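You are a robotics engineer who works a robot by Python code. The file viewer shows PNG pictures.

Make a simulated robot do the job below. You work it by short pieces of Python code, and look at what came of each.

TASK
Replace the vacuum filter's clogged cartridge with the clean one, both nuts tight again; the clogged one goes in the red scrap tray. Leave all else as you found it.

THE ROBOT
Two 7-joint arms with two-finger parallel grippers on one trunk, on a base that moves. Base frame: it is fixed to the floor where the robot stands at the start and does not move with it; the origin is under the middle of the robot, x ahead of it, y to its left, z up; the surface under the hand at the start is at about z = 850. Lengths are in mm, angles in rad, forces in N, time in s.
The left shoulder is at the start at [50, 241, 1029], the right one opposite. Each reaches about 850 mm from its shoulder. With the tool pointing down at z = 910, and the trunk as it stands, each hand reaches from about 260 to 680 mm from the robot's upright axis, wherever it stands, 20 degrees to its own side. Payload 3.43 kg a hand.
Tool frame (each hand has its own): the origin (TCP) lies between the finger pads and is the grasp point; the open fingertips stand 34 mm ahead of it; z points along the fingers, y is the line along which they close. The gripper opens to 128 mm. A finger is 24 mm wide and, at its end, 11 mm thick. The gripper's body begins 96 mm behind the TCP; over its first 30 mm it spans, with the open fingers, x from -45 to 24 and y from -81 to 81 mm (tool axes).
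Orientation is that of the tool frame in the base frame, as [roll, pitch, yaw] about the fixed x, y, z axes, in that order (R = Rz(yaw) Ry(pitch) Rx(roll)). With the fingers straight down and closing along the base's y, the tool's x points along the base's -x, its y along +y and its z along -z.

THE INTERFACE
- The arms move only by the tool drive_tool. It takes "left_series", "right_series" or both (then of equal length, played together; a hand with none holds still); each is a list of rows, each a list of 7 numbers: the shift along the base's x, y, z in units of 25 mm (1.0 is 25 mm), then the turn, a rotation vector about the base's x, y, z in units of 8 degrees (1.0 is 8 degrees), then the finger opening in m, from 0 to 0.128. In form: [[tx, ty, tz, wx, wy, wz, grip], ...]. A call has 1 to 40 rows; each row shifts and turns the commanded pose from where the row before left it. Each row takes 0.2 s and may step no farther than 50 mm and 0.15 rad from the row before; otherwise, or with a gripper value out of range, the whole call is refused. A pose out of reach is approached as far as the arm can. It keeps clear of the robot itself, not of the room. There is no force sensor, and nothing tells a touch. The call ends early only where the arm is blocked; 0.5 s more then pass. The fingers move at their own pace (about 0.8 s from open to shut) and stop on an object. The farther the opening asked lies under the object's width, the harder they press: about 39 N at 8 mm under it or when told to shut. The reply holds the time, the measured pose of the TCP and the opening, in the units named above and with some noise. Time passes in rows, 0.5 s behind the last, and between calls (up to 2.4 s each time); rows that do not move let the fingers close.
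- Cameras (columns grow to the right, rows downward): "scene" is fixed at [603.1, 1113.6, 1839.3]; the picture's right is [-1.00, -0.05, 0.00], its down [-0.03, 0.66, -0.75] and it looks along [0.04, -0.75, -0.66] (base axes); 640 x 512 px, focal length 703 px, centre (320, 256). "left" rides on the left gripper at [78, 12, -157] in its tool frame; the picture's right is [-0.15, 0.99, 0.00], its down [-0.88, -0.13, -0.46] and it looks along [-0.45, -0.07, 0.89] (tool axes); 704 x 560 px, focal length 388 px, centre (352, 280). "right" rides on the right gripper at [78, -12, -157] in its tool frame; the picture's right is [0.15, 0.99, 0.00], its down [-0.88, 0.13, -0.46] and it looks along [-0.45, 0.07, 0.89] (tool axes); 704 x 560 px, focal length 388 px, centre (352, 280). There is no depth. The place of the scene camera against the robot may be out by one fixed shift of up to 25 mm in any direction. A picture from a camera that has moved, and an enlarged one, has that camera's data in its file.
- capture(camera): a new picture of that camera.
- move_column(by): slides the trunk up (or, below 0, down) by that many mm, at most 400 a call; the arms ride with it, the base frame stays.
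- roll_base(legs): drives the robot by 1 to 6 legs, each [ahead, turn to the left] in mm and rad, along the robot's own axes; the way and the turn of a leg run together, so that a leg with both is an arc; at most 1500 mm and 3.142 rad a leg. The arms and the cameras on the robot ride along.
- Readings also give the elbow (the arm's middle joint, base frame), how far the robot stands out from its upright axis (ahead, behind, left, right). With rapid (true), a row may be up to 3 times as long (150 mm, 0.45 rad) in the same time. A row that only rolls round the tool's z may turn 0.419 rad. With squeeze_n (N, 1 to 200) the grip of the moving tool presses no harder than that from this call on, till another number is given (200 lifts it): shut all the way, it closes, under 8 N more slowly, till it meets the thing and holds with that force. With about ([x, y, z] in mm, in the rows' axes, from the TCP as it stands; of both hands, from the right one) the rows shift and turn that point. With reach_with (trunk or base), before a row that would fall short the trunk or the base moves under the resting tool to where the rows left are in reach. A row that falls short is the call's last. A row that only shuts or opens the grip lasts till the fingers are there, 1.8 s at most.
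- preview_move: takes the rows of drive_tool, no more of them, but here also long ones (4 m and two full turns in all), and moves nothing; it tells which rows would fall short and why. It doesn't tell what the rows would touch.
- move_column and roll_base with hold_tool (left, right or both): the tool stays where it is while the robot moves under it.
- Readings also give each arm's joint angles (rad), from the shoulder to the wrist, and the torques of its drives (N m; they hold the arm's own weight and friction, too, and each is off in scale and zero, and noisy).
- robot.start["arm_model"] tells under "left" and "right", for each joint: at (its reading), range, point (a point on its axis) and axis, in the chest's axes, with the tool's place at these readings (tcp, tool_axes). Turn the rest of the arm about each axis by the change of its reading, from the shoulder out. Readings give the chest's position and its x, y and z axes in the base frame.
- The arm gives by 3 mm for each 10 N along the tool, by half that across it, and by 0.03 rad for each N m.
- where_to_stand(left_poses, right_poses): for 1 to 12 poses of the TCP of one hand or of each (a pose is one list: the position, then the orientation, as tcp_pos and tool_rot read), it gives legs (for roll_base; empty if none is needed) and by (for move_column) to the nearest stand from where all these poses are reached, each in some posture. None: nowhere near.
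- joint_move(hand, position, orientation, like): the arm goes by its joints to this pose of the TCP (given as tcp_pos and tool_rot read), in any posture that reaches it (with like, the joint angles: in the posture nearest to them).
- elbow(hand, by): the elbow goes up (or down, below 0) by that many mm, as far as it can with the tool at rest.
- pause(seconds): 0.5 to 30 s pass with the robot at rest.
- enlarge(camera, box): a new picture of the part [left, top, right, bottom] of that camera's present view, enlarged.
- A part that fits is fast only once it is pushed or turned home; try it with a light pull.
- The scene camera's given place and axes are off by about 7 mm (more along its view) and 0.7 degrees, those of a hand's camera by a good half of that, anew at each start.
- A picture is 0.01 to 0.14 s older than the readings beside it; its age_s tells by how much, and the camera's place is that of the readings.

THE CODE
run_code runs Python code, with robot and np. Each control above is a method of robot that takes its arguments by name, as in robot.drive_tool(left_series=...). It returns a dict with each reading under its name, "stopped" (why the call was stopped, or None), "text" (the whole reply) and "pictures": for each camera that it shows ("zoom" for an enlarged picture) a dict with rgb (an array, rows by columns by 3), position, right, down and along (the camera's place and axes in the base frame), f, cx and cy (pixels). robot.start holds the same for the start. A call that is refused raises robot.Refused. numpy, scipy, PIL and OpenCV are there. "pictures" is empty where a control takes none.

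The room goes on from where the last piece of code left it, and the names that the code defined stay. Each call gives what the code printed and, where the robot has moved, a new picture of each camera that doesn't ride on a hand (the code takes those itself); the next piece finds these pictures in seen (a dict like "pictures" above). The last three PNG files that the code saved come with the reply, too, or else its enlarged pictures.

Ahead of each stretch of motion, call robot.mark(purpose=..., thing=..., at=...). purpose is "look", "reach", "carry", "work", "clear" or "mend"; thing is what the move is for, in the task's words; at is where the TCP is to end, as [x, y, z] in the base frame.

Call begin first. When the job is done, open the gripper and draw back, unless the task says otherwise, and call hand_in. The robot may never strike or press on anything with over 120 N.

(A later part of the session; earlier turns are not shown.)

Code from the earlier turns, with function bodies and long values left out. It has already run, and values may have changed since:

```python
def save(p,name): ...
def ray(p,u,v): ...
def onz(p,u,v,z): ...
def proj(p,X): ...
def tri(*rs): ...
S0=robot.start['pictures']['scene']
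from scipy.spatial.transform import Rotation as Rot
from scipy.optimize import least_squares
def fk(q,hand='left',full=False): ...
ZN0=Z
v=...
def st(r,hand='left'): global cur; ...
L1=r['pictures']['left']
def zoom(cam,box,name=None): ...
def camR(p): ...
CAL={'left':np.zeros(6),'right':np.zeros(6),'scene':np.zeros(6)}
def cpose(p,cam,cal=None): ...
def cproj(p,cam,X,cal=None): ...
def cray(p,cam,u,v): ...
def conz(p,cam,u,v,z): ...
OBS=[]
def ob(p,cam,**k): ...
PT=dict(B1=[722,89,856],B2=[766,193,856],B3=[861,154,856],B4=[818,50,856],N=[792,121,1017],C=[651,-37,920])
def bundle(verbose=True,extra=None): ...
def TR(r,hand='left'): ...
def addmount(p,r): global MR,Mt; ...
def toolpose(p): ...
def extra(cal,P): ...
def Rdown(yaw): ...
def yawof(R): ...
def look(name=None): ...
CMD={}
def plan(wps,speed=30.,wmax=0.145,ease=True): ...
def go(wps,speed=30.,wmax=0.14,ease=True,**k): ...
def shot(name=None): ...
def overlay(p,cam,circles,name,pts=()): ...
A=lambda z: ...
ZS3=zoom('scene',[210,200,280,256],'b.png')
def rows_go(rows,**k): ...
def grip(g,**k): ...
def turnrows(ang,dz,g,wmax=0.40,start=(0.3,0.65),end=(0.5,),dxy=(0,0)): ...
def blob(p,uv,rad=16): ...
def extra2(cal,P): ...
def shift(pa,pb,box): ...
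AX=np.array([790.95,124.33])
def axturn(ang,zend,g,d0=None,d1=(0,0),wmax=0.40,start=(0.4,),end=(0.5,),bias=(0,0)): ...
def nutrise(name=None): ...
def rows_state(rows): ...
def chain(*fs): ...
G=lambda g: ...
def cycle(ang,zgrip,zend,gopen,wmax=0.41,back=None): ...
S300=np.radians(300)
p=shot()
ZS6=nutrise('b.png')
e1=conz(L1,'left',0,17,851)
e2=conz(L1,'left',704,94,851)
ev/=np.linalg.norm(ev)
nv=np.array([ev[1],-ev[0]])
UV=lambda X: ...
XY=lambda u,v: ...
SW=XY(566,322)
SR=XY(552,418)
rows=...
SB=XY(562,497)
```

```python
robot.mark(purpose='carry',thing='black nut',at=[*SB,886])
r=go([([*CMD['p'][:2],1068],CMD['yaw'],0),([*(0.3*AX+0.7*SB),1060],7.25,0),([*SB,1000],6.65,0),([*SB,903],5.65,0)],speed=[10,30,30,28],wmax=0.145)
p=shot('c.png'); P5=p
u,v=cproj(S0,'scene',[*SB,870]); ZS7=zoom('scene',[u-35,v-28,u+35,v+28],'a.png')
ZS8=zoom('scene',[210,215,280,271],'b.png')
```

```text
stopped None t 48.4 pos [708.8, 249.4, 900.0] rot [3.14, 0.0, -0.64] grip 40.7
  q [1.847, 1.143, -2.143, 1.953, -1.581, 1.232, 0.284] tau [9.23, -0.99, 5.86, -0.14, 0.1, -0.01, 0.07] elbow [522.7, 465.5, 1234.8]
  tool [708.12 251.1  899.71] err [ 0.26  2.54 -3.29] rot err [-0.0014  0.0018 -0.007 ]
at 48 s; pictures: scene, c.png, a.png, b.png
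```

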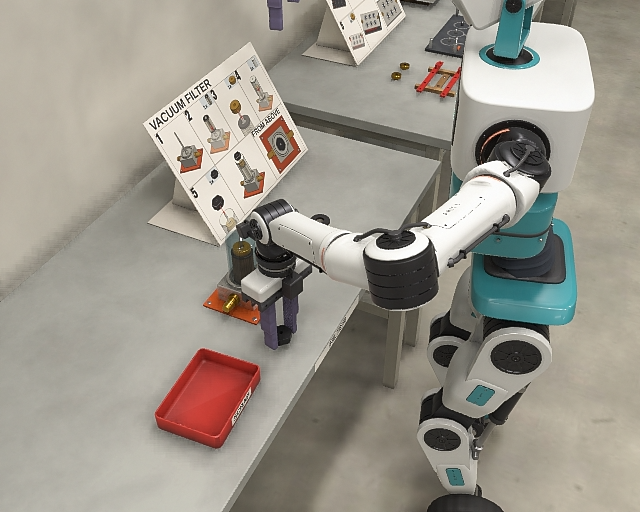

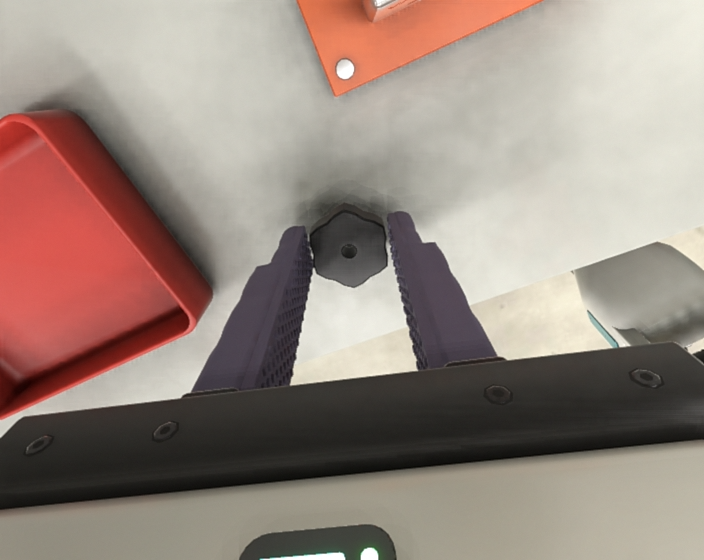

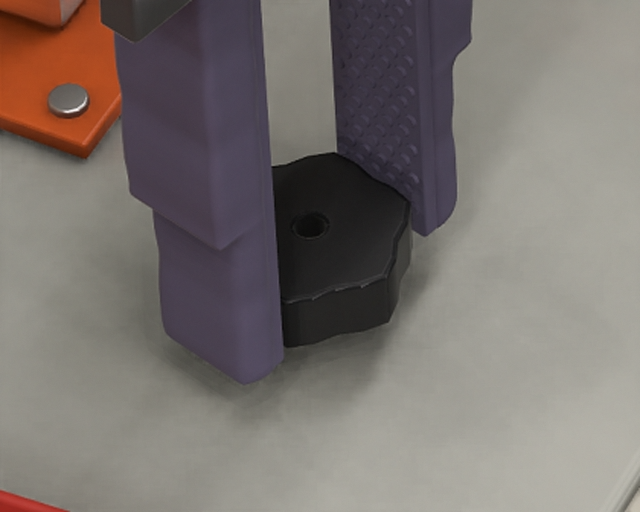

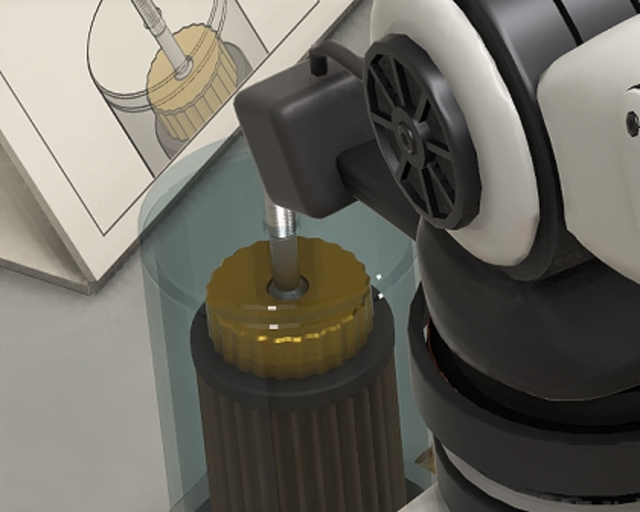

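```python
def zaxis(p,cam,u,v,ax=None):
    ax=AX if ax is None else ax
    X,e=tri(cray(p,cam,u,v),(np.array([*ax,0.]),np.array([0,0,1.]))); return round(X[2],2),round(2*e[0],2)
print('bowl hole',zaxis(ZS8,'scene',284,230),'brass top',zaxis(ZS8,'scene',287,287))
A=lambda z:[AX[0],AX[1],z]
overlay(ZN0,'scene',[(A(1002),21),(A(994),29),(A(990),29),(A(975),16.5),(A(963),16.5),(A(961),21)],'a.png')
ZL5=zoom('left',[290,20,400,110],'b.png')
print(cproj(ZL5,'left',PT['B2']))
Z=zoom('right',[560,170,650,250],'c.png'); print(Z['position'])
print(cproj(ZS7,'scene',toolpose(P5)[0]+[0,0,-20.6]))
```

```text
bowl hole (np.float64(990.98), np.float64(0.34)) brass top (np.float64(975.98), np.float64(0.15))
[353.34311438 291.88558192]
[ 651.  -209.9 1474.4]
[313.79158081 236.52005643]
at 48 s; pictures: a.png, b.png, c.png
```

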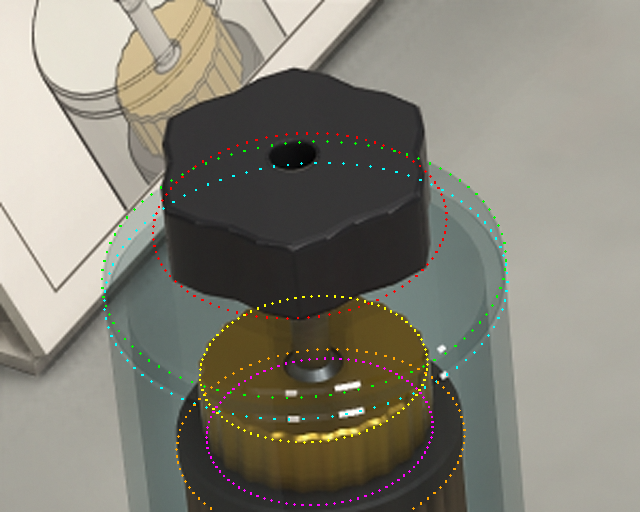

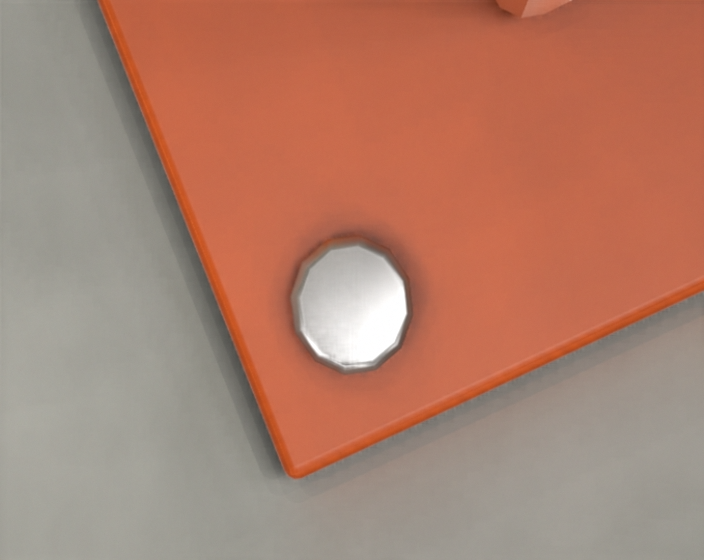

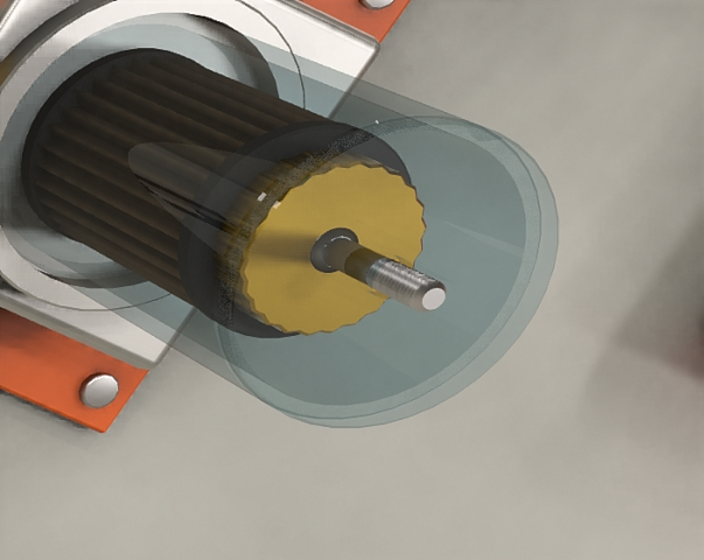

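```python
ZRS=Z
p=look(); t,R=toolpose(p); print(t,t-CMD['p'],Rot.from_matrix(R@CMD['R'].T).as_rotvec())
u,v=cproj(S0,'scene',[*SB,870]); ZS7=zoom('scene',[u-35,v-28,u+35,v+28],'a.png')
print(cproj(ZS7,'scene',t+[0,0,-20.6]))
print('stud tip',zaxis(ZRS,'right',433,299),'brass top',zaxis(ZRS,'right',336,250), 'bowl hole',zaxis(ZRS,'right',385,274))
ZG5=zoom('left',[290,195,410,291],'b.png')
print(cproj(ZL5,'left',PT['B2']),ZL5['position'],ZG5['position'],P5['position'])
```

```text
[708.11983451 251.10278974 899.71181601] [ 0.25718883  2.53997103 -3.28818399] [-0.00137588  0.00178679 -0.0069935 ]
[313.79158081 236.52005643]
stud tip (np.float64(1006.63), np.float64(0.76)) brass top (np.float64(976.15), np.float64(0.49)) bowl hole (np.float64(991.83), np.float64(0.52))
[353.34311438 291.88558192] [ 763.7  195.2 1056.5] [ 763.7  195.2 1056.5] [ 763.7  195.2 1056.5]
at 48 s; pictures: a.png, b.png
```

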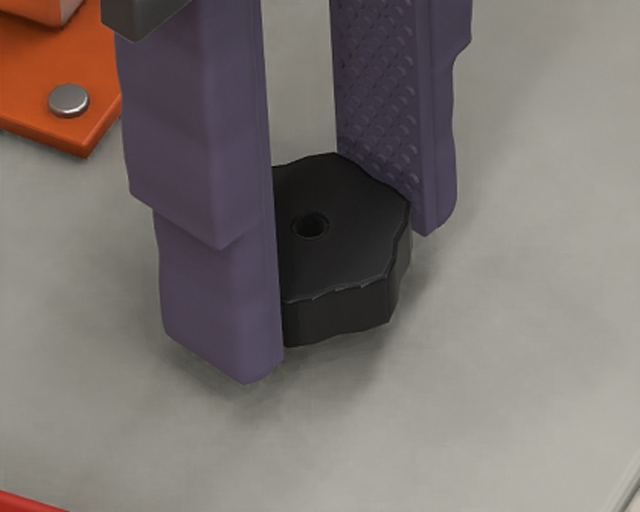

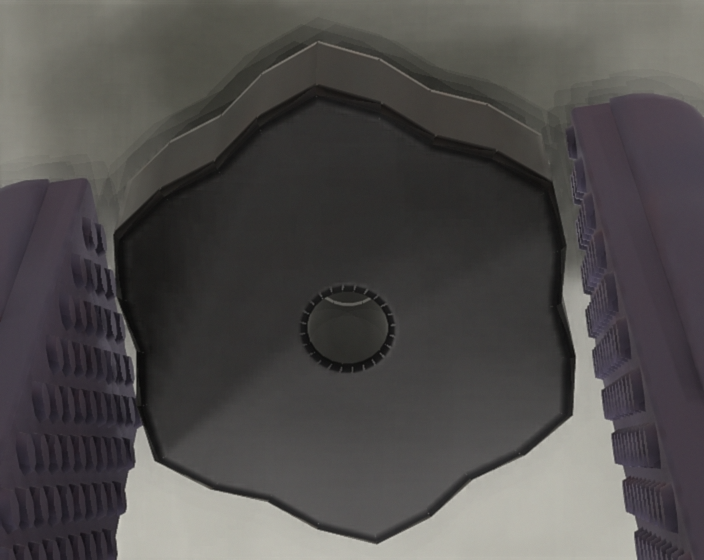

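```python
r=go([([*SB,893.8],5.65,0)],speed=4.7)
p=shot(); Z=zoom('scene',[u-35,v-28,u+35,v+28],'a.png'); ZG6=zoom('left',[290,195,410,291],'b.png')
print(shift(ZS7,Z,(285,200,340,250)), cproj(ZS7,'scene',[*SB,871])-cproj(ZS7,'scene',[*SB,872]))
print(shift(ZG5,ZG6,(290,270,410,390)))
```

```text
stopped None t 49.3 pos [710.8, 247.9, 892.2] rot [3.14, 0.002, -0.638] grip 40.7
  q [1.827, 1.134, -2.147, 1.943, -1.592, 1.213, 0.29] tau [9.3, -1.73, 5.78, -0.02, -0.01, -0.13, 0.11] elbow [525.1, 460.9, 1229.7]
  tool [709.83 251.41 892.51] err [ 1.96  2.85 -1.29] rot err [ 0.0013 -0.0003 -0.0062]
(np.float32(-2.7283325), np.float32(25.305267), 0.95319002866745) [0.17853893 3.42130148]
(np.float32(0.0014953613), np.float32(-0.016723633), 0.9955581426620483)
at 49 s; pictures: scene, a.png, b.png
```

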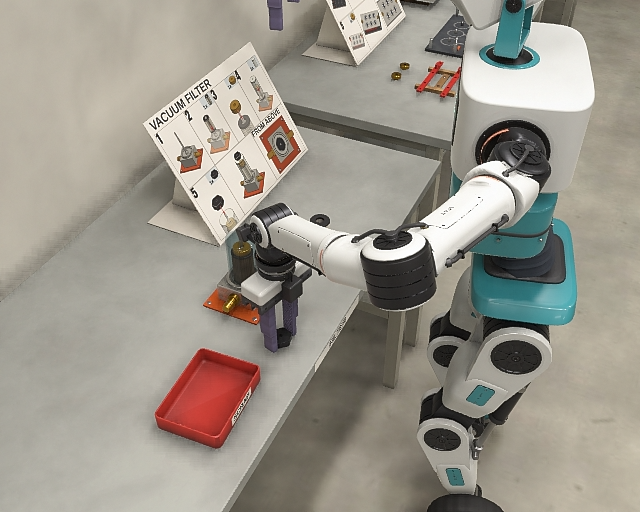

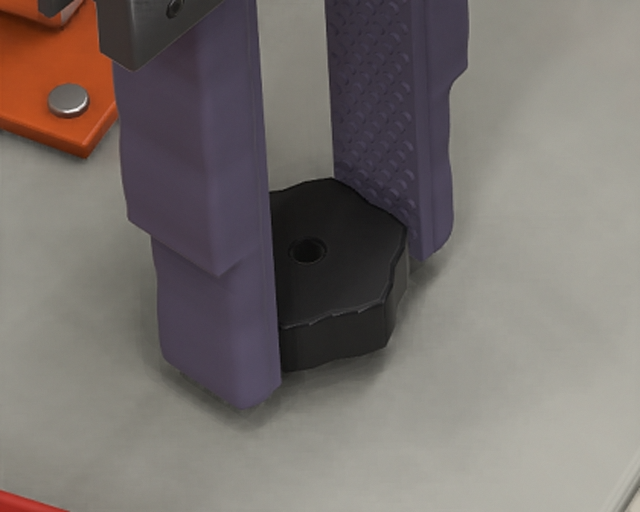

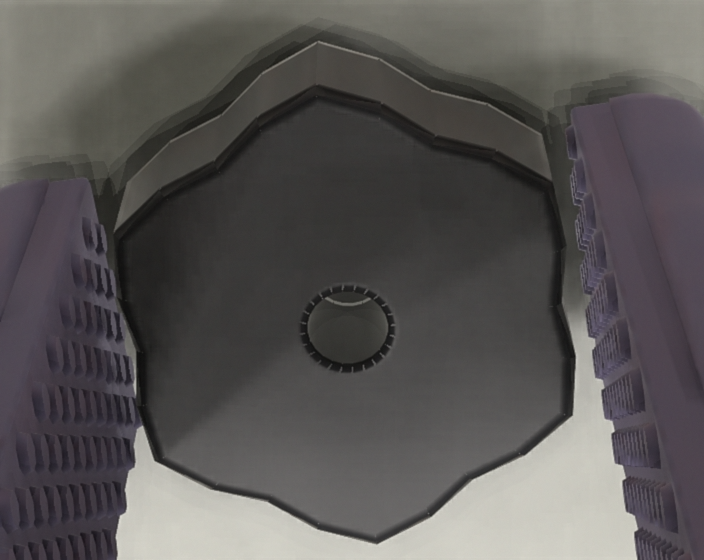

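```python
ZS9=Z
r=go([([*SB,891.3],5.65,0)],speed=4.7)
p=shot(); Z=zoom('scene',[u-35,v-28,u+35,v+28],'a.png'); ZG7=zoom('left',[290,195,410,291],'b.png')
print(shift(ZS9,Z,(280,225,335,275)),shift(ZS9,Z,(140,230,270,300)))
print(shift(ZG5,ZG7,(290,270,410,390)))
Zb=zoom('left',[290,0,400,90],'c.png'); print(cproj(Zb,'left',PT['B2']))
```

```text
stopped None t 49.8 pos [709.5, 249.1, 891.6] rot [3.14, 0.002, -0.638] grip 40.7
  q [1.822, 1.131, -2.147, 1.941, -1.595, 1.208, 0.29] tau [9.72, -1.55, 5.31, -0.07, 0.0, -0.08, 0.13] elbow [526.9, 459.7, 1232.2]
  tool [710.3  250.52 890.59] err [ 2.44  1.96 -0.71] rot err [-0.0003  0.0031 -0.0057]
(np.float32(0.9668884), np.float32(6.568802), 0.9481686949729919) (np.float32(1.0648956), np.float32(6.7357025), 0.9868771433830261)
(np.float32(0.004333496), np.float32(-0.011993408), 0.9959537982940674)
[374.26167891 439.33510196]
at 50 s; pictures: scene, a.png, b.png, c.png
```

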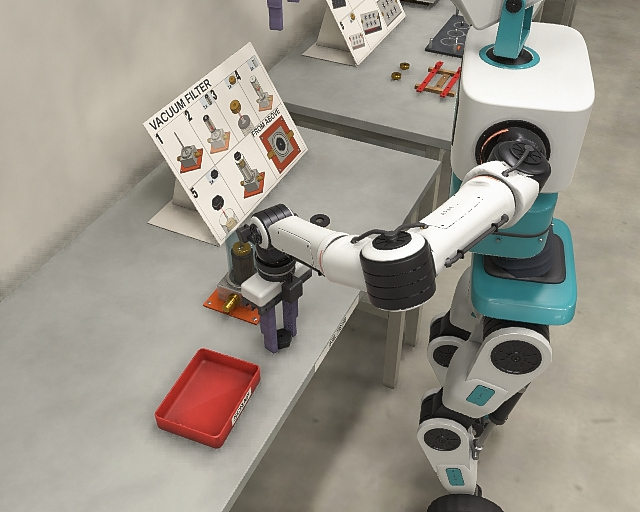

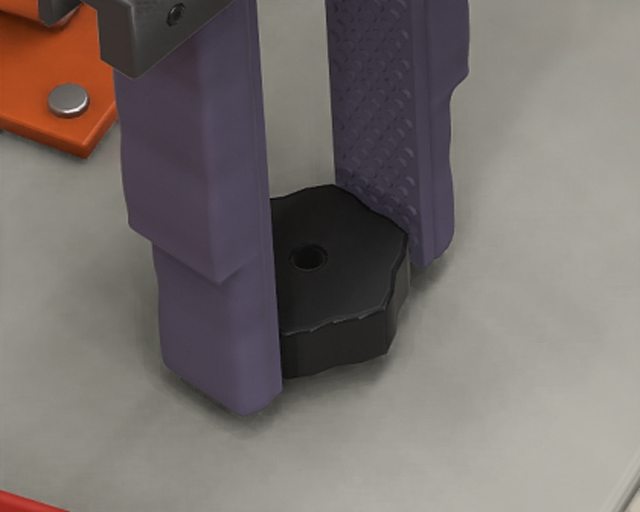

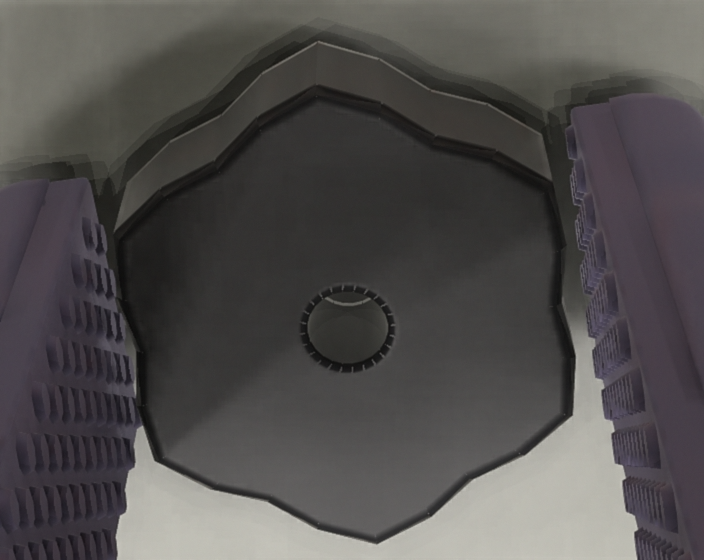

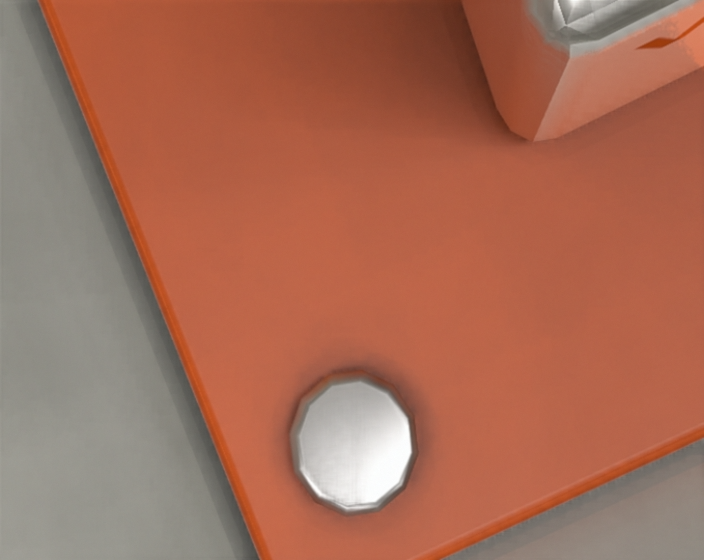

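```python
def tray_(p,u,v):
    R=MR@Rot.from_rotvec(CAL['left'][3:]).as_matrix(); o=Mt+MR@CAL['left'][:3]
    d=R@np.array([(u-p['cx'])/p['f'],(v-p['cy'])/p['f'],1]); return o,d
def tonz(p,u,v,z):
    o,d=tray_(p,u,v); return o+d*(z-o[2])/d[2]
print('top centre',tonz(ZG7,348,329,20.6),'lobe top',tonz(ZG7,318,85,21.3), tonz(ZG7,377,543,21.3))
for z in (30,32,34,36,38,40,42): print(z,'lobe bottom',tonz(ZG7,319,42,z).round(1),'hole arc',tonz(ZG7,348,306,z).round(1))
print('hole rim',tonz(ZG7,307,329,21).round(2),tonz(ZG7,389,329,21).round(2))
print('nut top by scene',zaxis(Z,'scene',308,257.5,np.array([709.8,249.3])))
# plate corner: top edge and underside
Zp=zoom('scene',[240,300,280,332],'a.png')
cor=conz(Zb,'left',354,443,PT['B2'][2]); print(cor,PT['B2'])
Zh=zoom('left',[335,238,365,262],'b.png')
```

```text
top centre [-0.35403777  0.1980247  20.6       ] lobe top [20.63928164  0.93711409 21.3       ] [-21.34585981  -0.37333702  21.3       ]
30 lobe bottom [21.6  1.1 30. ] hole arc [-2.2 -0.1 30. ]
32 lobe bottom [21.1  1.  32. ] hole arc [-3.  -0.2 32. ]
34 lobe bottom [20.5  0.8 34. ] hole arc [-3.8 -0.3 34. ]
36 lobe bottom [19.9  0.7 36. ] hole arc [-4.6 -0.5 36. ]
38 lobe bottom [19.4  0.6 38. ] hole arc [-5.5 -0.6 38. ]
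40 lobe bottom [18.8  0.5 40. ] hole arc [-6.3 -0.7 40. ]
42 lobe bottom [18.2  0.4 42. ] hole arc [-7.1 -0.8 42. ]
hole rim [-1.00e-02 -3.24e+00  2.10e+01] [-1.03  3.58 21.  ]
nut top by scene (np.float64(870.95), np.float64(0.06))
[765.91821034 196.51977455 856.96262812] [765.09186781 195.38046582 856.96262812]
at 50 s; pictures: a.png, b.png
```

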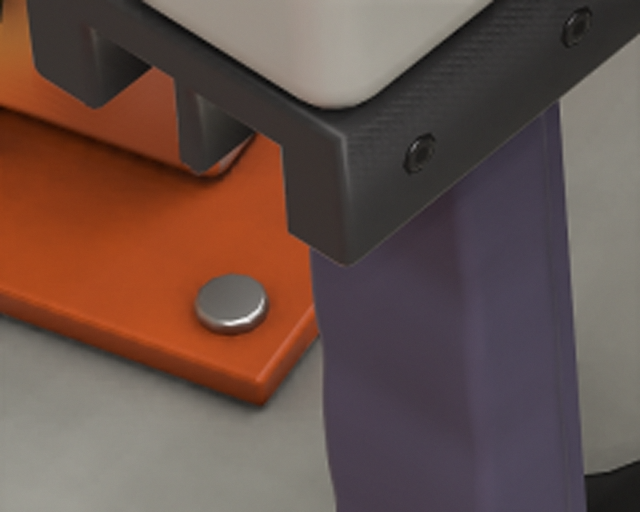

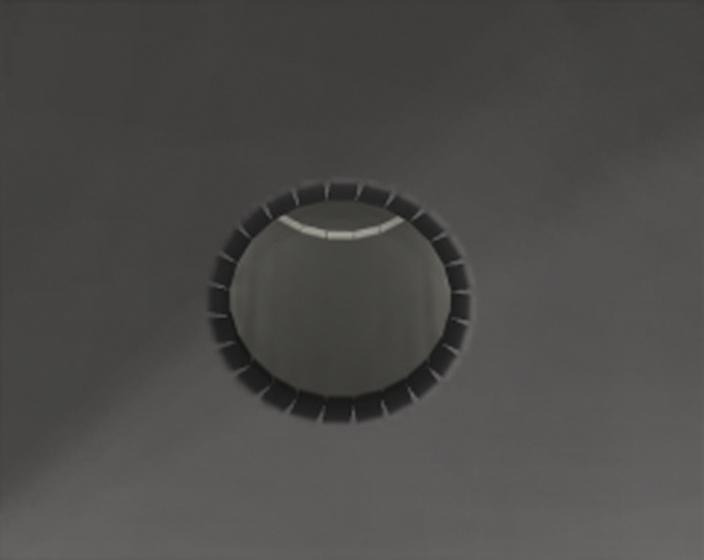

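```python
ZS10=Z
r=go([([*SB,888.3],5.65,0)],speed=4.7)
p=shot(); Z=zoom('scene',[u-35,v-28,u+35,v+28],'a.png'); ZG8=zoom('left',[290,195,410,291],'b.png')
print(shift(ZS10,Z,(280,230,335,285)),shift(ZS10,Z,(140,230,270,300)))
print(shift(ZG5,ZG8,(290,270,410,390)))
```

```text
stopped None t 50.1 pos [709.3, 249.1, 891.6] rot [-3.139, -0.001, -0.64] grip 40.7
  q [1.82, 1.134, -2.149, 1.946, -1.602, 1.206, 0.295] tau [7.14, -1.21, 4.41, 0.16, 0.25, -0.26, 0.13] elbow [524.1, 463.4, 1232.5]
  tool [709.93 249.97 891.21] err [2.07 1.41 2.91] rot err [ 0.0005 -0.003  -0.0059]
(np.float32(0.63461304), np.float32(0.11439514), 0.9711151719093323) (np.float32(1.2284393), np.float32(-0.39053345), 0.9881508946418762)
(np.float32(-0.0058288574), np.float32(-0.028137207), 0.9945842027664185)
at 50 s; pictures: scene, a.png, b.png
```

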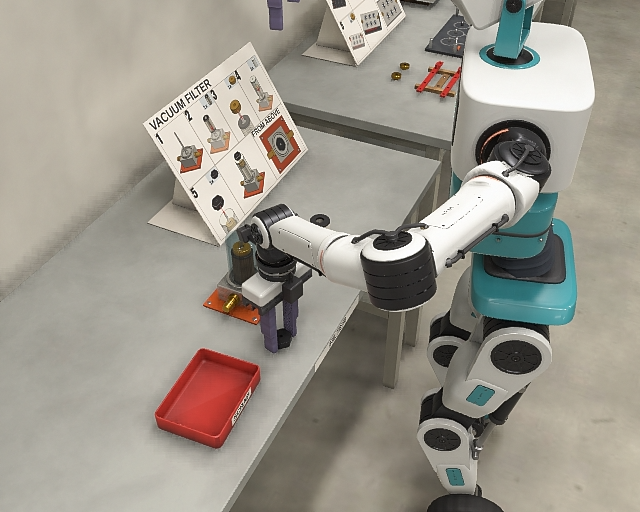

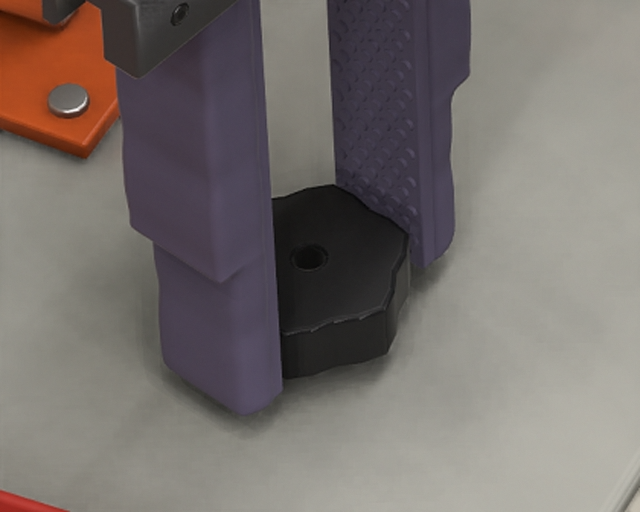

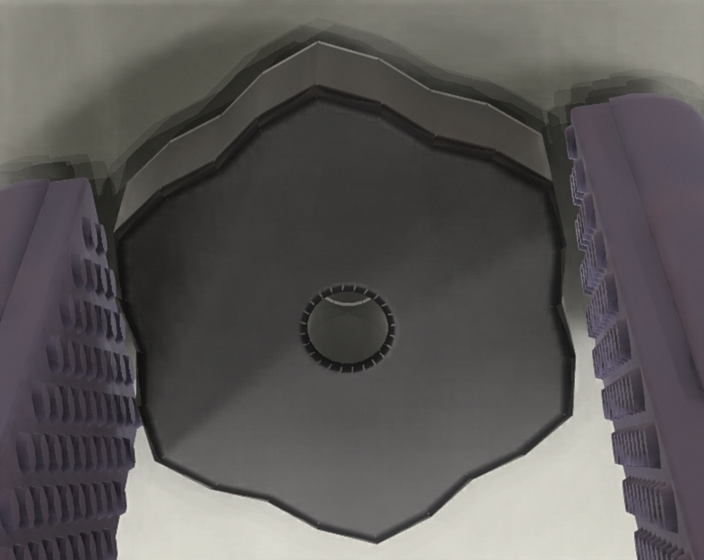

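```python
BLACK=dict(cmd=np.array([*SB,891.5]),yaw=5.65,meas=np.array([709.7,249.5,891.3]))
robot.mark(purpose='clear',thing='black nut',at=[*SB,930])
r=rows_go([[0,0,2.5/25,0,0,0,0.0]]+G(58))
p=shot(); Z=zoom('scene',[u-35,v-28,u+35,v+28],'a.png'); ZBK=zoom('left',[290,195,410,291],'b.png')
robot.mark(purpose='reach',thing='bowl of the vacuum filter',at=[*AX,990])
r=go([([*SB,925],5.62,58),([*(0.25*AX+0.75*SB),1030],5.1,70),([*(0.75*AX+0.25*SB),1058],4.65,78),([*AX,1050],4.35,78)],speed=[20,32,32,20],wmax=0.145)
p=shot('c.png'); P6=p
```

```text
stopped None t 50.8 pos [707.9, 249.3, 890.1] rot [-3.139, -0.001, -0.64] grip 57.9
  q [1.822, 1.138, -2.149, 1.951, -1.604, 1.208, 0.298] tau [9.08, -1.46, 5.69, -0.31, 0.13, -0.12, 0.05] elbow [522.7, 463.6, 1234.8]
  tool [708.08 250.29 888.81] err [ 0.22  1.73 -1.99] rot err [ 0.0004 -0.0028 -0.0076]
stopped None t 53.7 pos [789.4, 124.9, 1050.9] rot [3.14, 0.002, -1.94] grip 77.6
  q [1.963, 0.688, -1.894, 1.553, -1.267, 1.518, -0.986] tau [14.01, -0.45, 6.0, -1.58, -0.03, -0.2, 0.13] elbow [605.0, 358.1, 1295.9]
  tool [ 790.61  125.92 1050.42] err [-0.34  1.59  0.42] rot err [ 0.0021  0.0022 -0.0066]
at 54 s; pictures: scene, a.png, b.png, c.png
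```

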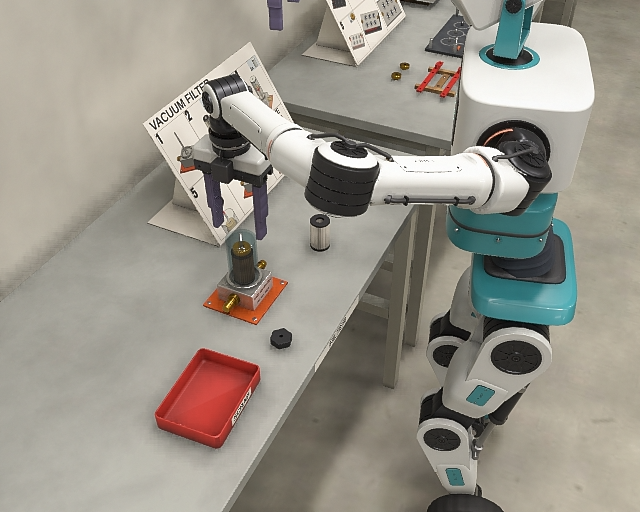

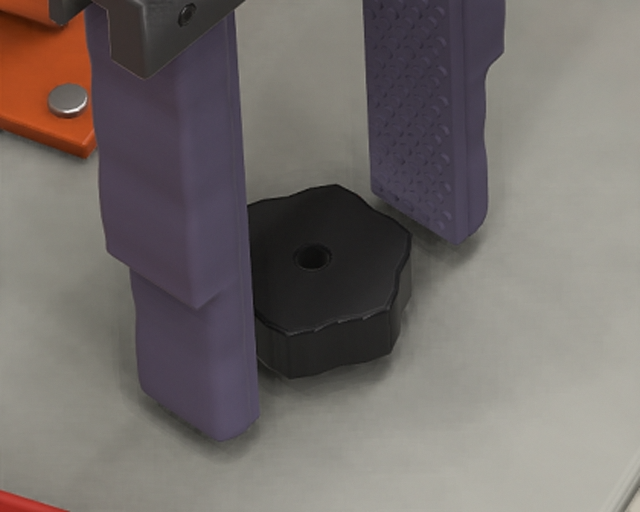

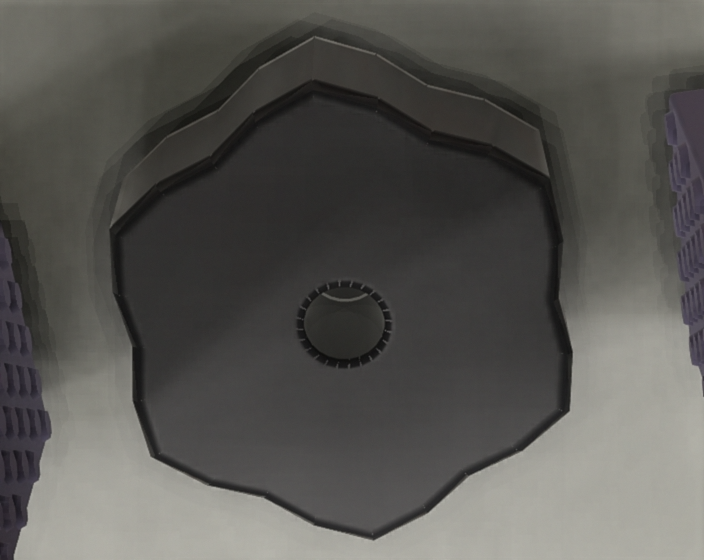

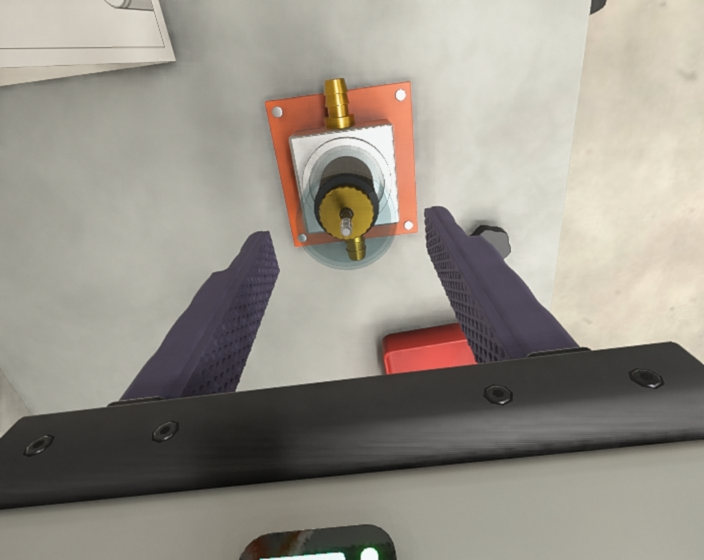

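```python
ZL6=zoom('left',[225,72,475,272],'a.png')
for n in ('B1','B2','B3','B4'): print(n,cproj(ZL6,'left',PT[n]).round(1))
print(cproj(ZL6,'left',A(1006.6)))
ZSb0=zoom('scene',[200,222,290,302],'b.png')
ZL6b=zoom('left',[295,185,405,273],'c.png')
```

```text
B1 [494.6  63.2]
B2 [516.6 428.5]
B3 [218.5 464.4]
B4 [148.5 111.2]
[343.41650903 446.99884511]
at 54 s; pictures: a.png, b.png, c.png
```

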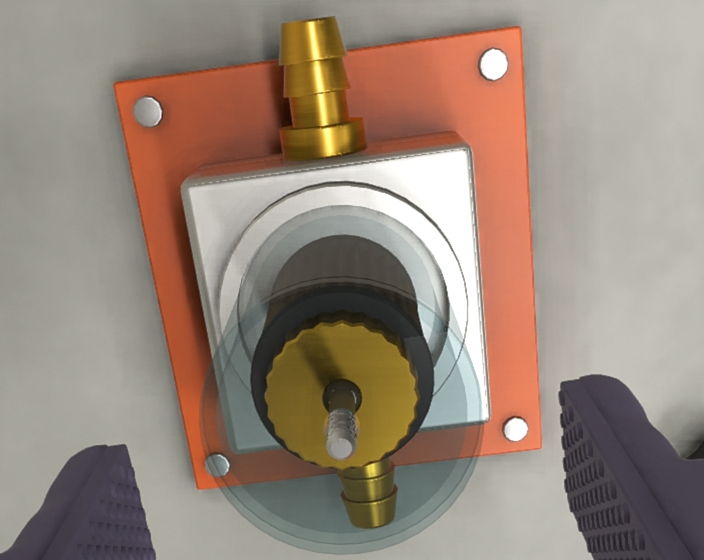

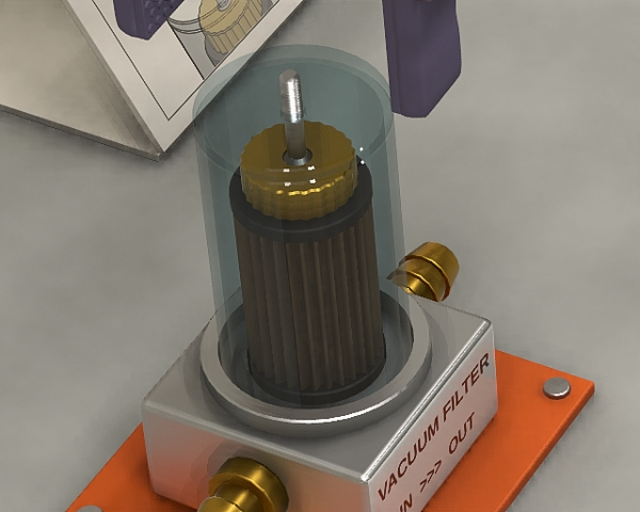

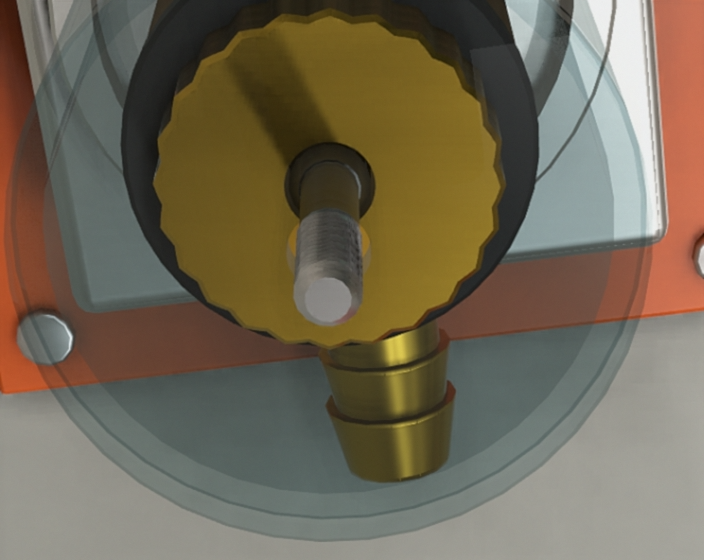

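```python
import inspect
ob(ZL6,'left',B1=(493.5,64),B2=(515,428.5),B3=(217.3,464.5),B4=(147.5,111.5))
ob(ZL6b,'left',T=(328,299)); ob(ZRS,'right',T=(433,299)); ob(ZSb0,'scene',T=(289,75.5)); PT['T']=np.array(A(1006.6))
ob(Zb,'left',B2=(354,443)); ob(ZL5,'left',B2=(352,304))
def bundle(verbose=True,extra=None,sp=0.6,sr=0.0012):
    names=sorted(set(o[2] for o in OBS)); pics=[]
    for o in OBS:
        if o[1]!='scene':
            key=tuple(np.round(o[0]['position'],1))
            if key not in pics: pics.append(key)
    def unpack(x):
        cal={'left':x[0:6],'right':x[6:12],'scene':x[12:18]}
        P={n:x[18+3*i:21+3*i] for i,n in enumerate(names)}
        k=18+3*len(names); return cal,P,{key:x[k+6*i:k+6*i+6] for i,key in enumerate(pics)}
    def res(x,show=False):
        cal,P,D=unpack(x); out=[]
        for p,cam,n,uv in OBS:
            c=dict(cal)
            if cam!='scene': c[cam]=cal[cam]+D[tuple(np.round(p['position'],1))]
            e=(cproj(p,cam,P[n],c)-uv)/(p['f']/(703 if cam=='scene' else 388))
            if show: print(cam,n,e.round(2))
            out+=list(e/0.15)
        for cam,(s,a) in dict(left=(3,.006),right=(3,.006),scene=(15,.012)).items(): out+=list(cal[cam][:3]/s)+list(cal[cam][3:]/a)
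        for d in D.values(): out+=list(d[:3]/sp)+list(d[3:]/sr)
        out+=[(P['B1'][2]-P[b][2])/0.1 for b in ('B2','B3','B4')]
        if extra: out+=extra(cal,P)
        return np.array(out)
    x0=np.concatenate([CAL['left'],CAL['right'],CAL['scene']]+[np.array(PT[n],float) for n in names]+[np.zeros(6*len(pics))])
    s=least_squares(res,x0,x_scale='jac'); cal,P,D=unpack(s.x)
    sd=np.sqrt(np.diag(np.linalg.inv(s.jac.T@s.jac))); CAL.update(cal); PT.update(P)
    if verbose: res(s.x,True)
    print('cost',s.cost)
    for c in cal: print(c,cal[c][:3].round(2),np.degrees(cal[c][3:]).round(2))
    for i,n in enumerate(names): print(n,P[n].round(2),sd[18+3*i:21+3*i].round(2))
    return D
def extra3(cal,P):
    cb=np.mean([P[b] for b in ('B1','B2','B3','B4')],0)
    return extra2(cal,P)+list((P['T'][:2]-cb[:2])/0.1)+list((P['T'][:2]-P['N'][:2])/0.15)
D=bundle(False,extra3)
for k,d in D.items(): print(np.array(k),d[:3].round(2),d[3:].round(4))
AX=PT['T'][:2].copy()
print('stud in tool',tonz(ZL6b,328,299,1050.6-PT['T'][2]))
```

```text
cost 17.86807817666255
left [0.62 1.71 3.81] [-0.35  0.21  0.08]
right [ 2.91 -0.6  -5.61] [ 0.36 -0.14 -0.24]
scene [12.22 19.33  7.87] [ 0.45 -0.18 -0.03]
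B1 [722.57  92.16 856.14] [0.31 0.3  1.16]
B2 [765.32 195.66 856.14] [0.29 0.29 1.17]
B3 [859.57 156.83 856.14] [0.39 0.36 1.17]
B4 [816.99  53.27 856.13] [0.39 0.38 1.17]
C [652.8  -34.08 919.63] [0.46 0.45 1.07]
N [ 791.05  124.52 1014.34] [0.29 0.28 0.99]
N2 [ 791.06  124.56 1014.76] [0.3  0.29 0.99]
T [ 791.12  124.52 1005.72] [0.3  0.29 1.02]
[ 603.   137.2 1358.7] [ 0.23 -0.6  -0.03] [ 0.0011 -0.      0.0007]
[ 651.  -210.  1474.2] [ 0.4   0.05 -0.25] [-0.0002  0.0004  0.0002]
[ 317.5  204.5 1358.2] [ 0.19 -0.13 -0.07] [ 0.0007  0.0004 -0.0007]
[ 417.8 -129.2 1294.7] [-0.35  0.07  0.1 ] [ 0.0002 -0.0008 -0.0002]
[ 724.7  161.8 1241.4] [0.37 0.28 0.3 ] [0.0001 0.0006 0.0005]
[ 723.5  163.  1192.2] [-0.17  0.22  0.02] [-0.0002 -0.0001 -0.    ]
[ 791.8   46.4 1192.6] [-0.21  0.01 -0.07] [-0.001  -0.0005 -0.    ]
[ 723.6  163.  1192.2] [-0.08  0.18  0.01] [-0.0001 -0.0001 -0.    ]
[ 752.3   57.5 1207. ] [ 0.12 -0.08 -0.03] [-0.0007  0.0003 -0.0004]
[ 651.  -209.9 1474.4] [ 0.07 -0.15 -0.07] [ 0.0003  0.0002 -0.0002]
[ 766.1  194.9 1047.2] [0.75 0.1  0.06] [-0.0001  0.0005  0.0003]
[ 763.7  195.2 1056.5] [-0.36 -0.31 -0.17] [ 0.0003 -0.0003 -0.0001]
stud in tool [ 1.17777014 -1.28854664 44.88207676]
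at 54 s; pictures: none, as the robot has not moved
```

```python
r=go([([AX[0]+0.3,AX[1]-1.0,986],4.35,74)],speed=22)
p=shot(); Z=zoom('left',[270,205,430,332],'a.png'); ZL7=Z
def stud_in_tool(Z,u,v):
    z=(cur['left_tcp_pos'][2]+toolpose(Z)[0][2])/2
    return tonz(Z,u,v,z-PT['T'][2])
print(cproj(Z,'left',PT['T']))
```

```text
stopped None t 54.8 pos [791.3, 124.6, 983.9] rot [3.138, 0.002, -1.94] grip 73.7
  q [1.847, 0.689, -1.929, 1.578, -1.356, 1.4, -0.96] tau [13.62, -0.91, 6.16, -1.4, 0.05, -0.18, 0.14] elbow [612.6, 357.1, 1268.3]
  tool [791.14 124.53 984.03] err [-0.28  1.01 -1.97] rot err [ 0.0053  0.0025 -0.0047]
[346.88609635 392.82876462]
at 55 s; pictures: scene, a.png
```

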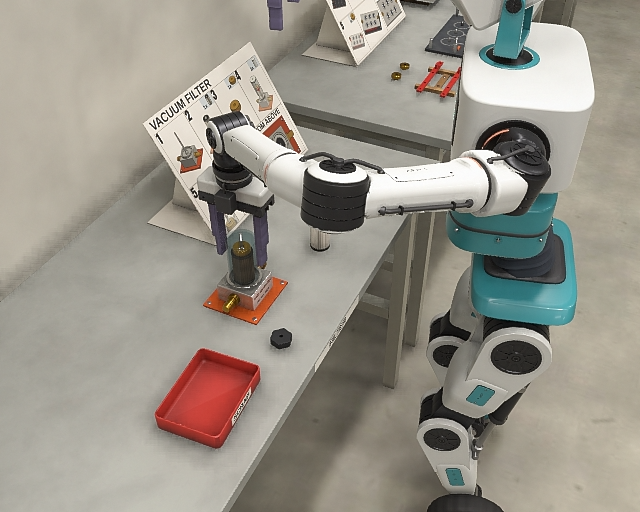

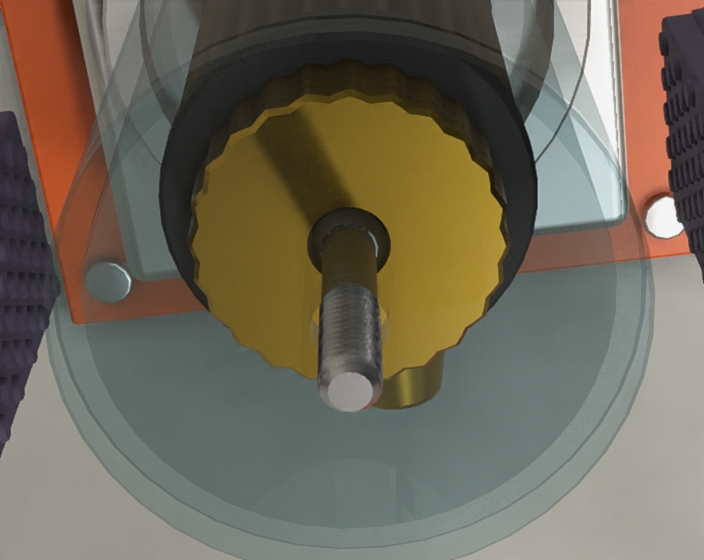

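```python
print(stud_in_tool(ZL7,350,391))
r=grip(0); p=shot(); ZW0=zoom('left',[270,205,430,332],'a.png'); BOWL0=dict(cmd=CMD['p'].copy(),meas=toolpose(p)[0],read=cur['left_tcp_pos'])
robot.mark(purpose='carry',thing='bowl',at=[*SW,946])
x,y=CMD['p'][:2]
r=go([([x,y,1002],4.35,0),([x,y,1118],4.35,0)],speed=[7,20])
p=shot('c.png'); ZW1=zoom('left',[270,205,430,332]); ZSw=zoom('scene',[180,160,310,270],'b.png')
```

```text
[  0.10889181   0.41535648 -21.75150974]
stopped None t 56.1 pos [790.9, 124.4, 984.3] rot [-3.14, 0.006, -1.938] grip 57.2
  q [1.848, 0.691, -1.929, 1.585, -1.361, 1.396, -0.955] tau [13.87, -0.02, 6.05, -1.25, 0.1, -0.06, 0.09] elbow [608.0, 358.0, 1270.7]
  tool [791.54 123.58 984.59] err [ 0.12  0.06 -1.41] rot err [ 0.0037 -0.0026 -0.0054]
stopped None t 58.6 pos [790.2, 123.7, 1117.5] rot [-3.14, 0.006, -1.938] grip 57.2
  q [2.059, 0.658, -1.843, 1.478, -1.199, 1.646, -1.011] tau [13.69, -1.24, 5.94, -2.07, 0.06, -0.04, 0.11] elbow [595.5, 350.8, 1323.6]
  tool [ 789.74  125.78 1118.67] err [-1.68  2.27  0.67] rot err [ 0.0027 -0.0005 -0.0056]
at 59 s; pictures: scene, a.png, c.png, b.png
```

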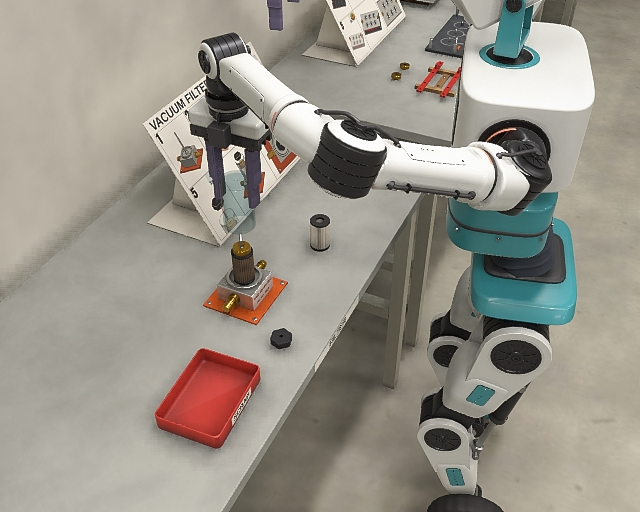

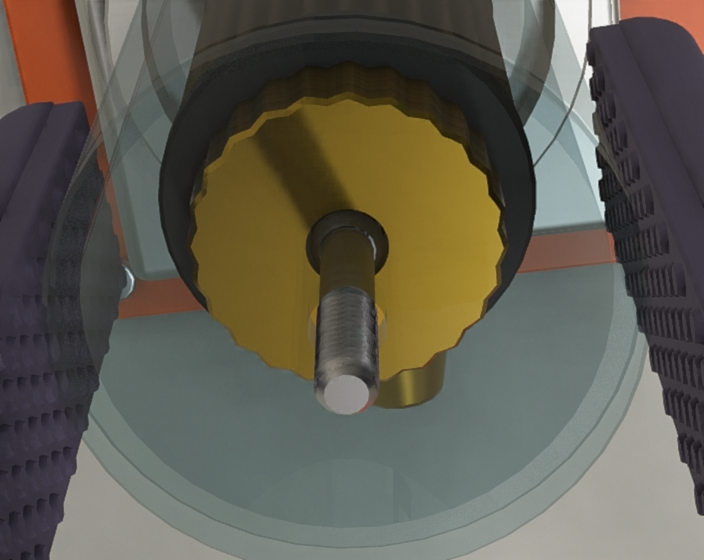

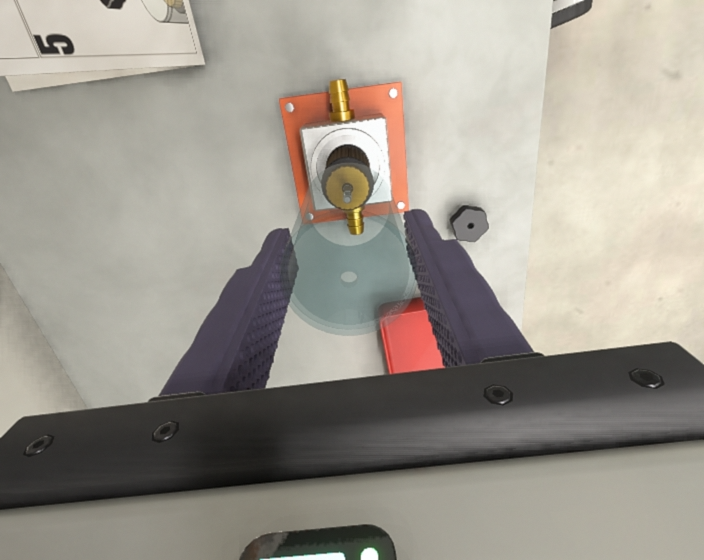

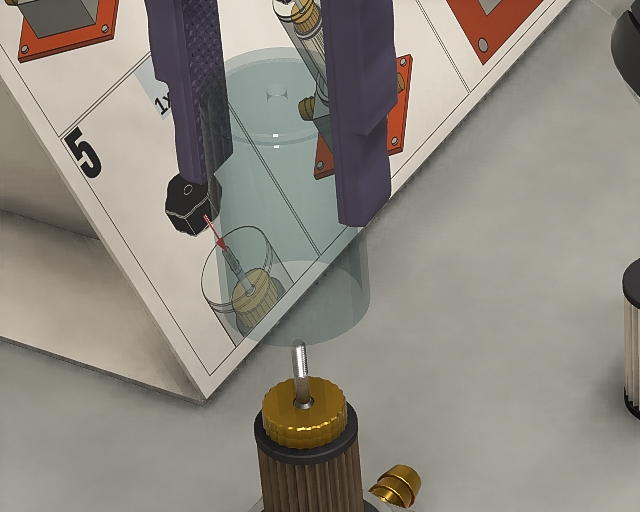

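```python
t=np.array([790.2,124.5,1118.0])
print('bowl top',zaxis(ZSw,'scene',277,90,t[:2]))
overlay(ZSw,'scene',[([*t[:2],1127],29),([*t[:2],1026],29),([*t[:2],1022],29)],'a.png')
ZSb1=zoom('scene',[212,228,272,296],'b.png')
ZW1b=zoom('left',[265,120,430,340],'c.png')
```

```text
bowl top (np.float64(1126.38), np.float64(0.58))
at 59 s; pictures: a.png, b.png, c.png
```

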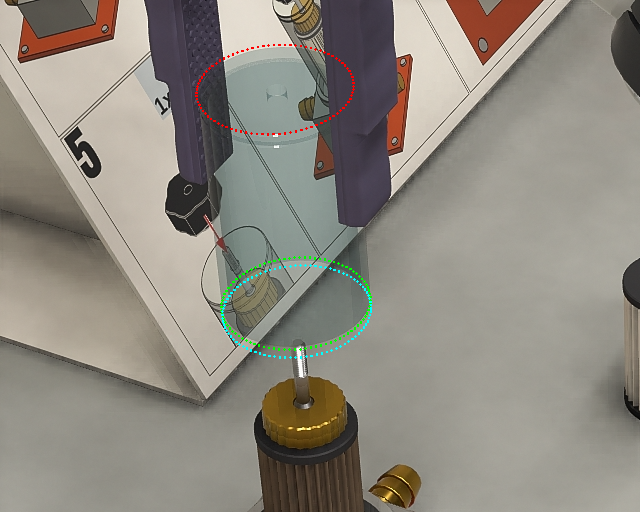

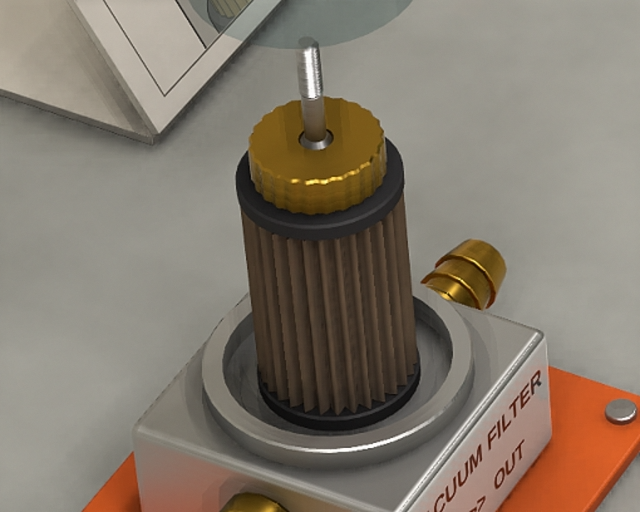

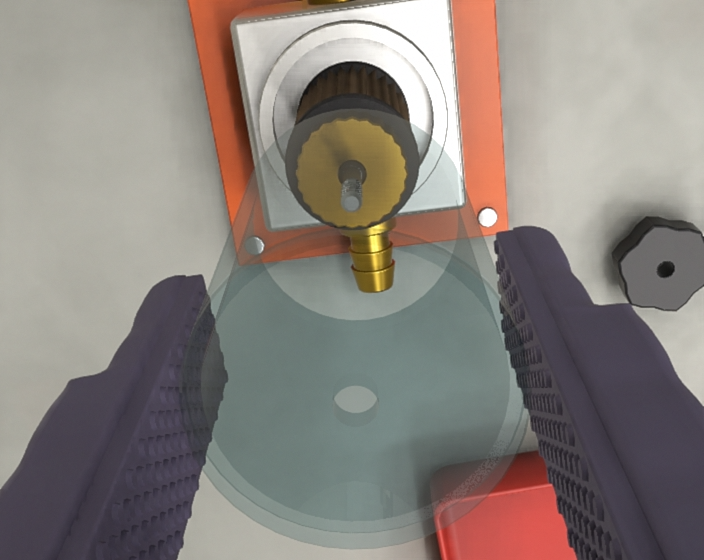

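```python
wps=[([*(0.5*AX+0.5*SW),1112],3.95,0),([*(0.05*AX+0.95*SW),1050],3.45,0),([*SW,960],3.05,0),([*SW,946],3.05,0)]
rows,_=plan(wps,[28,30,28,9],0.145); print(len(rows),robot.preview_move(left_series=rows)['text'])
r=go(wps,speed=[28,30,28,9],wmax=0.145)
p=shot()
u,v=cproj(S0,'scene',[*SW,890]); Zw1=zoom('scene',[u-50,v-40,u+50,v+40])
r=go([([*SW,940.5],3.05,0)],speed=3)
p=shot('c.png'); Zw2=zoom('scene',[u-50,v-40,u+50,v+40],'a.png'); ZW2=zoom('left',[270,205,430,332],'b.png')
```

```text
12 every row is in reach
stopped None t 61.2 pos [645.4, 84.4, 946.1] rot [3.139, 0.0, 3.051] grip 57.2
  q [1.77, 0.759, -1.885, 2.14, -1.543, 1.347, -1.73] tau [11.1, -0.17, 5.49, 0.04, 0.03, -0.13, 0.15] elbow [600.2, 376.3, 1248.8]
  tool [644.52  86.48 945.56] err [-1.09  1.53 -0.44] rot err [0.0004 0.0015 0.002 ]
stopped None t 61.9 pos [643.7, 84.0, 939.0] rot [3.138, 0.001, 3.055] grip 57.2
  q [1.756, 0.752, -1.892, 2.135, -1.56, 1.339, -1.724] tau [11.33, 0.49, 5.48, -0.08, -0.04, -0.17, 0.13] elbow [609.1, 373.2, 1241.9]
  tool [644.66  84.86 939.53] err [-0.95 -0.1  -0.97] rot err [ 0.0032 -0.0004  0.0019]
at 62 s; pictures: scene, c.png, a.png, b.png
```

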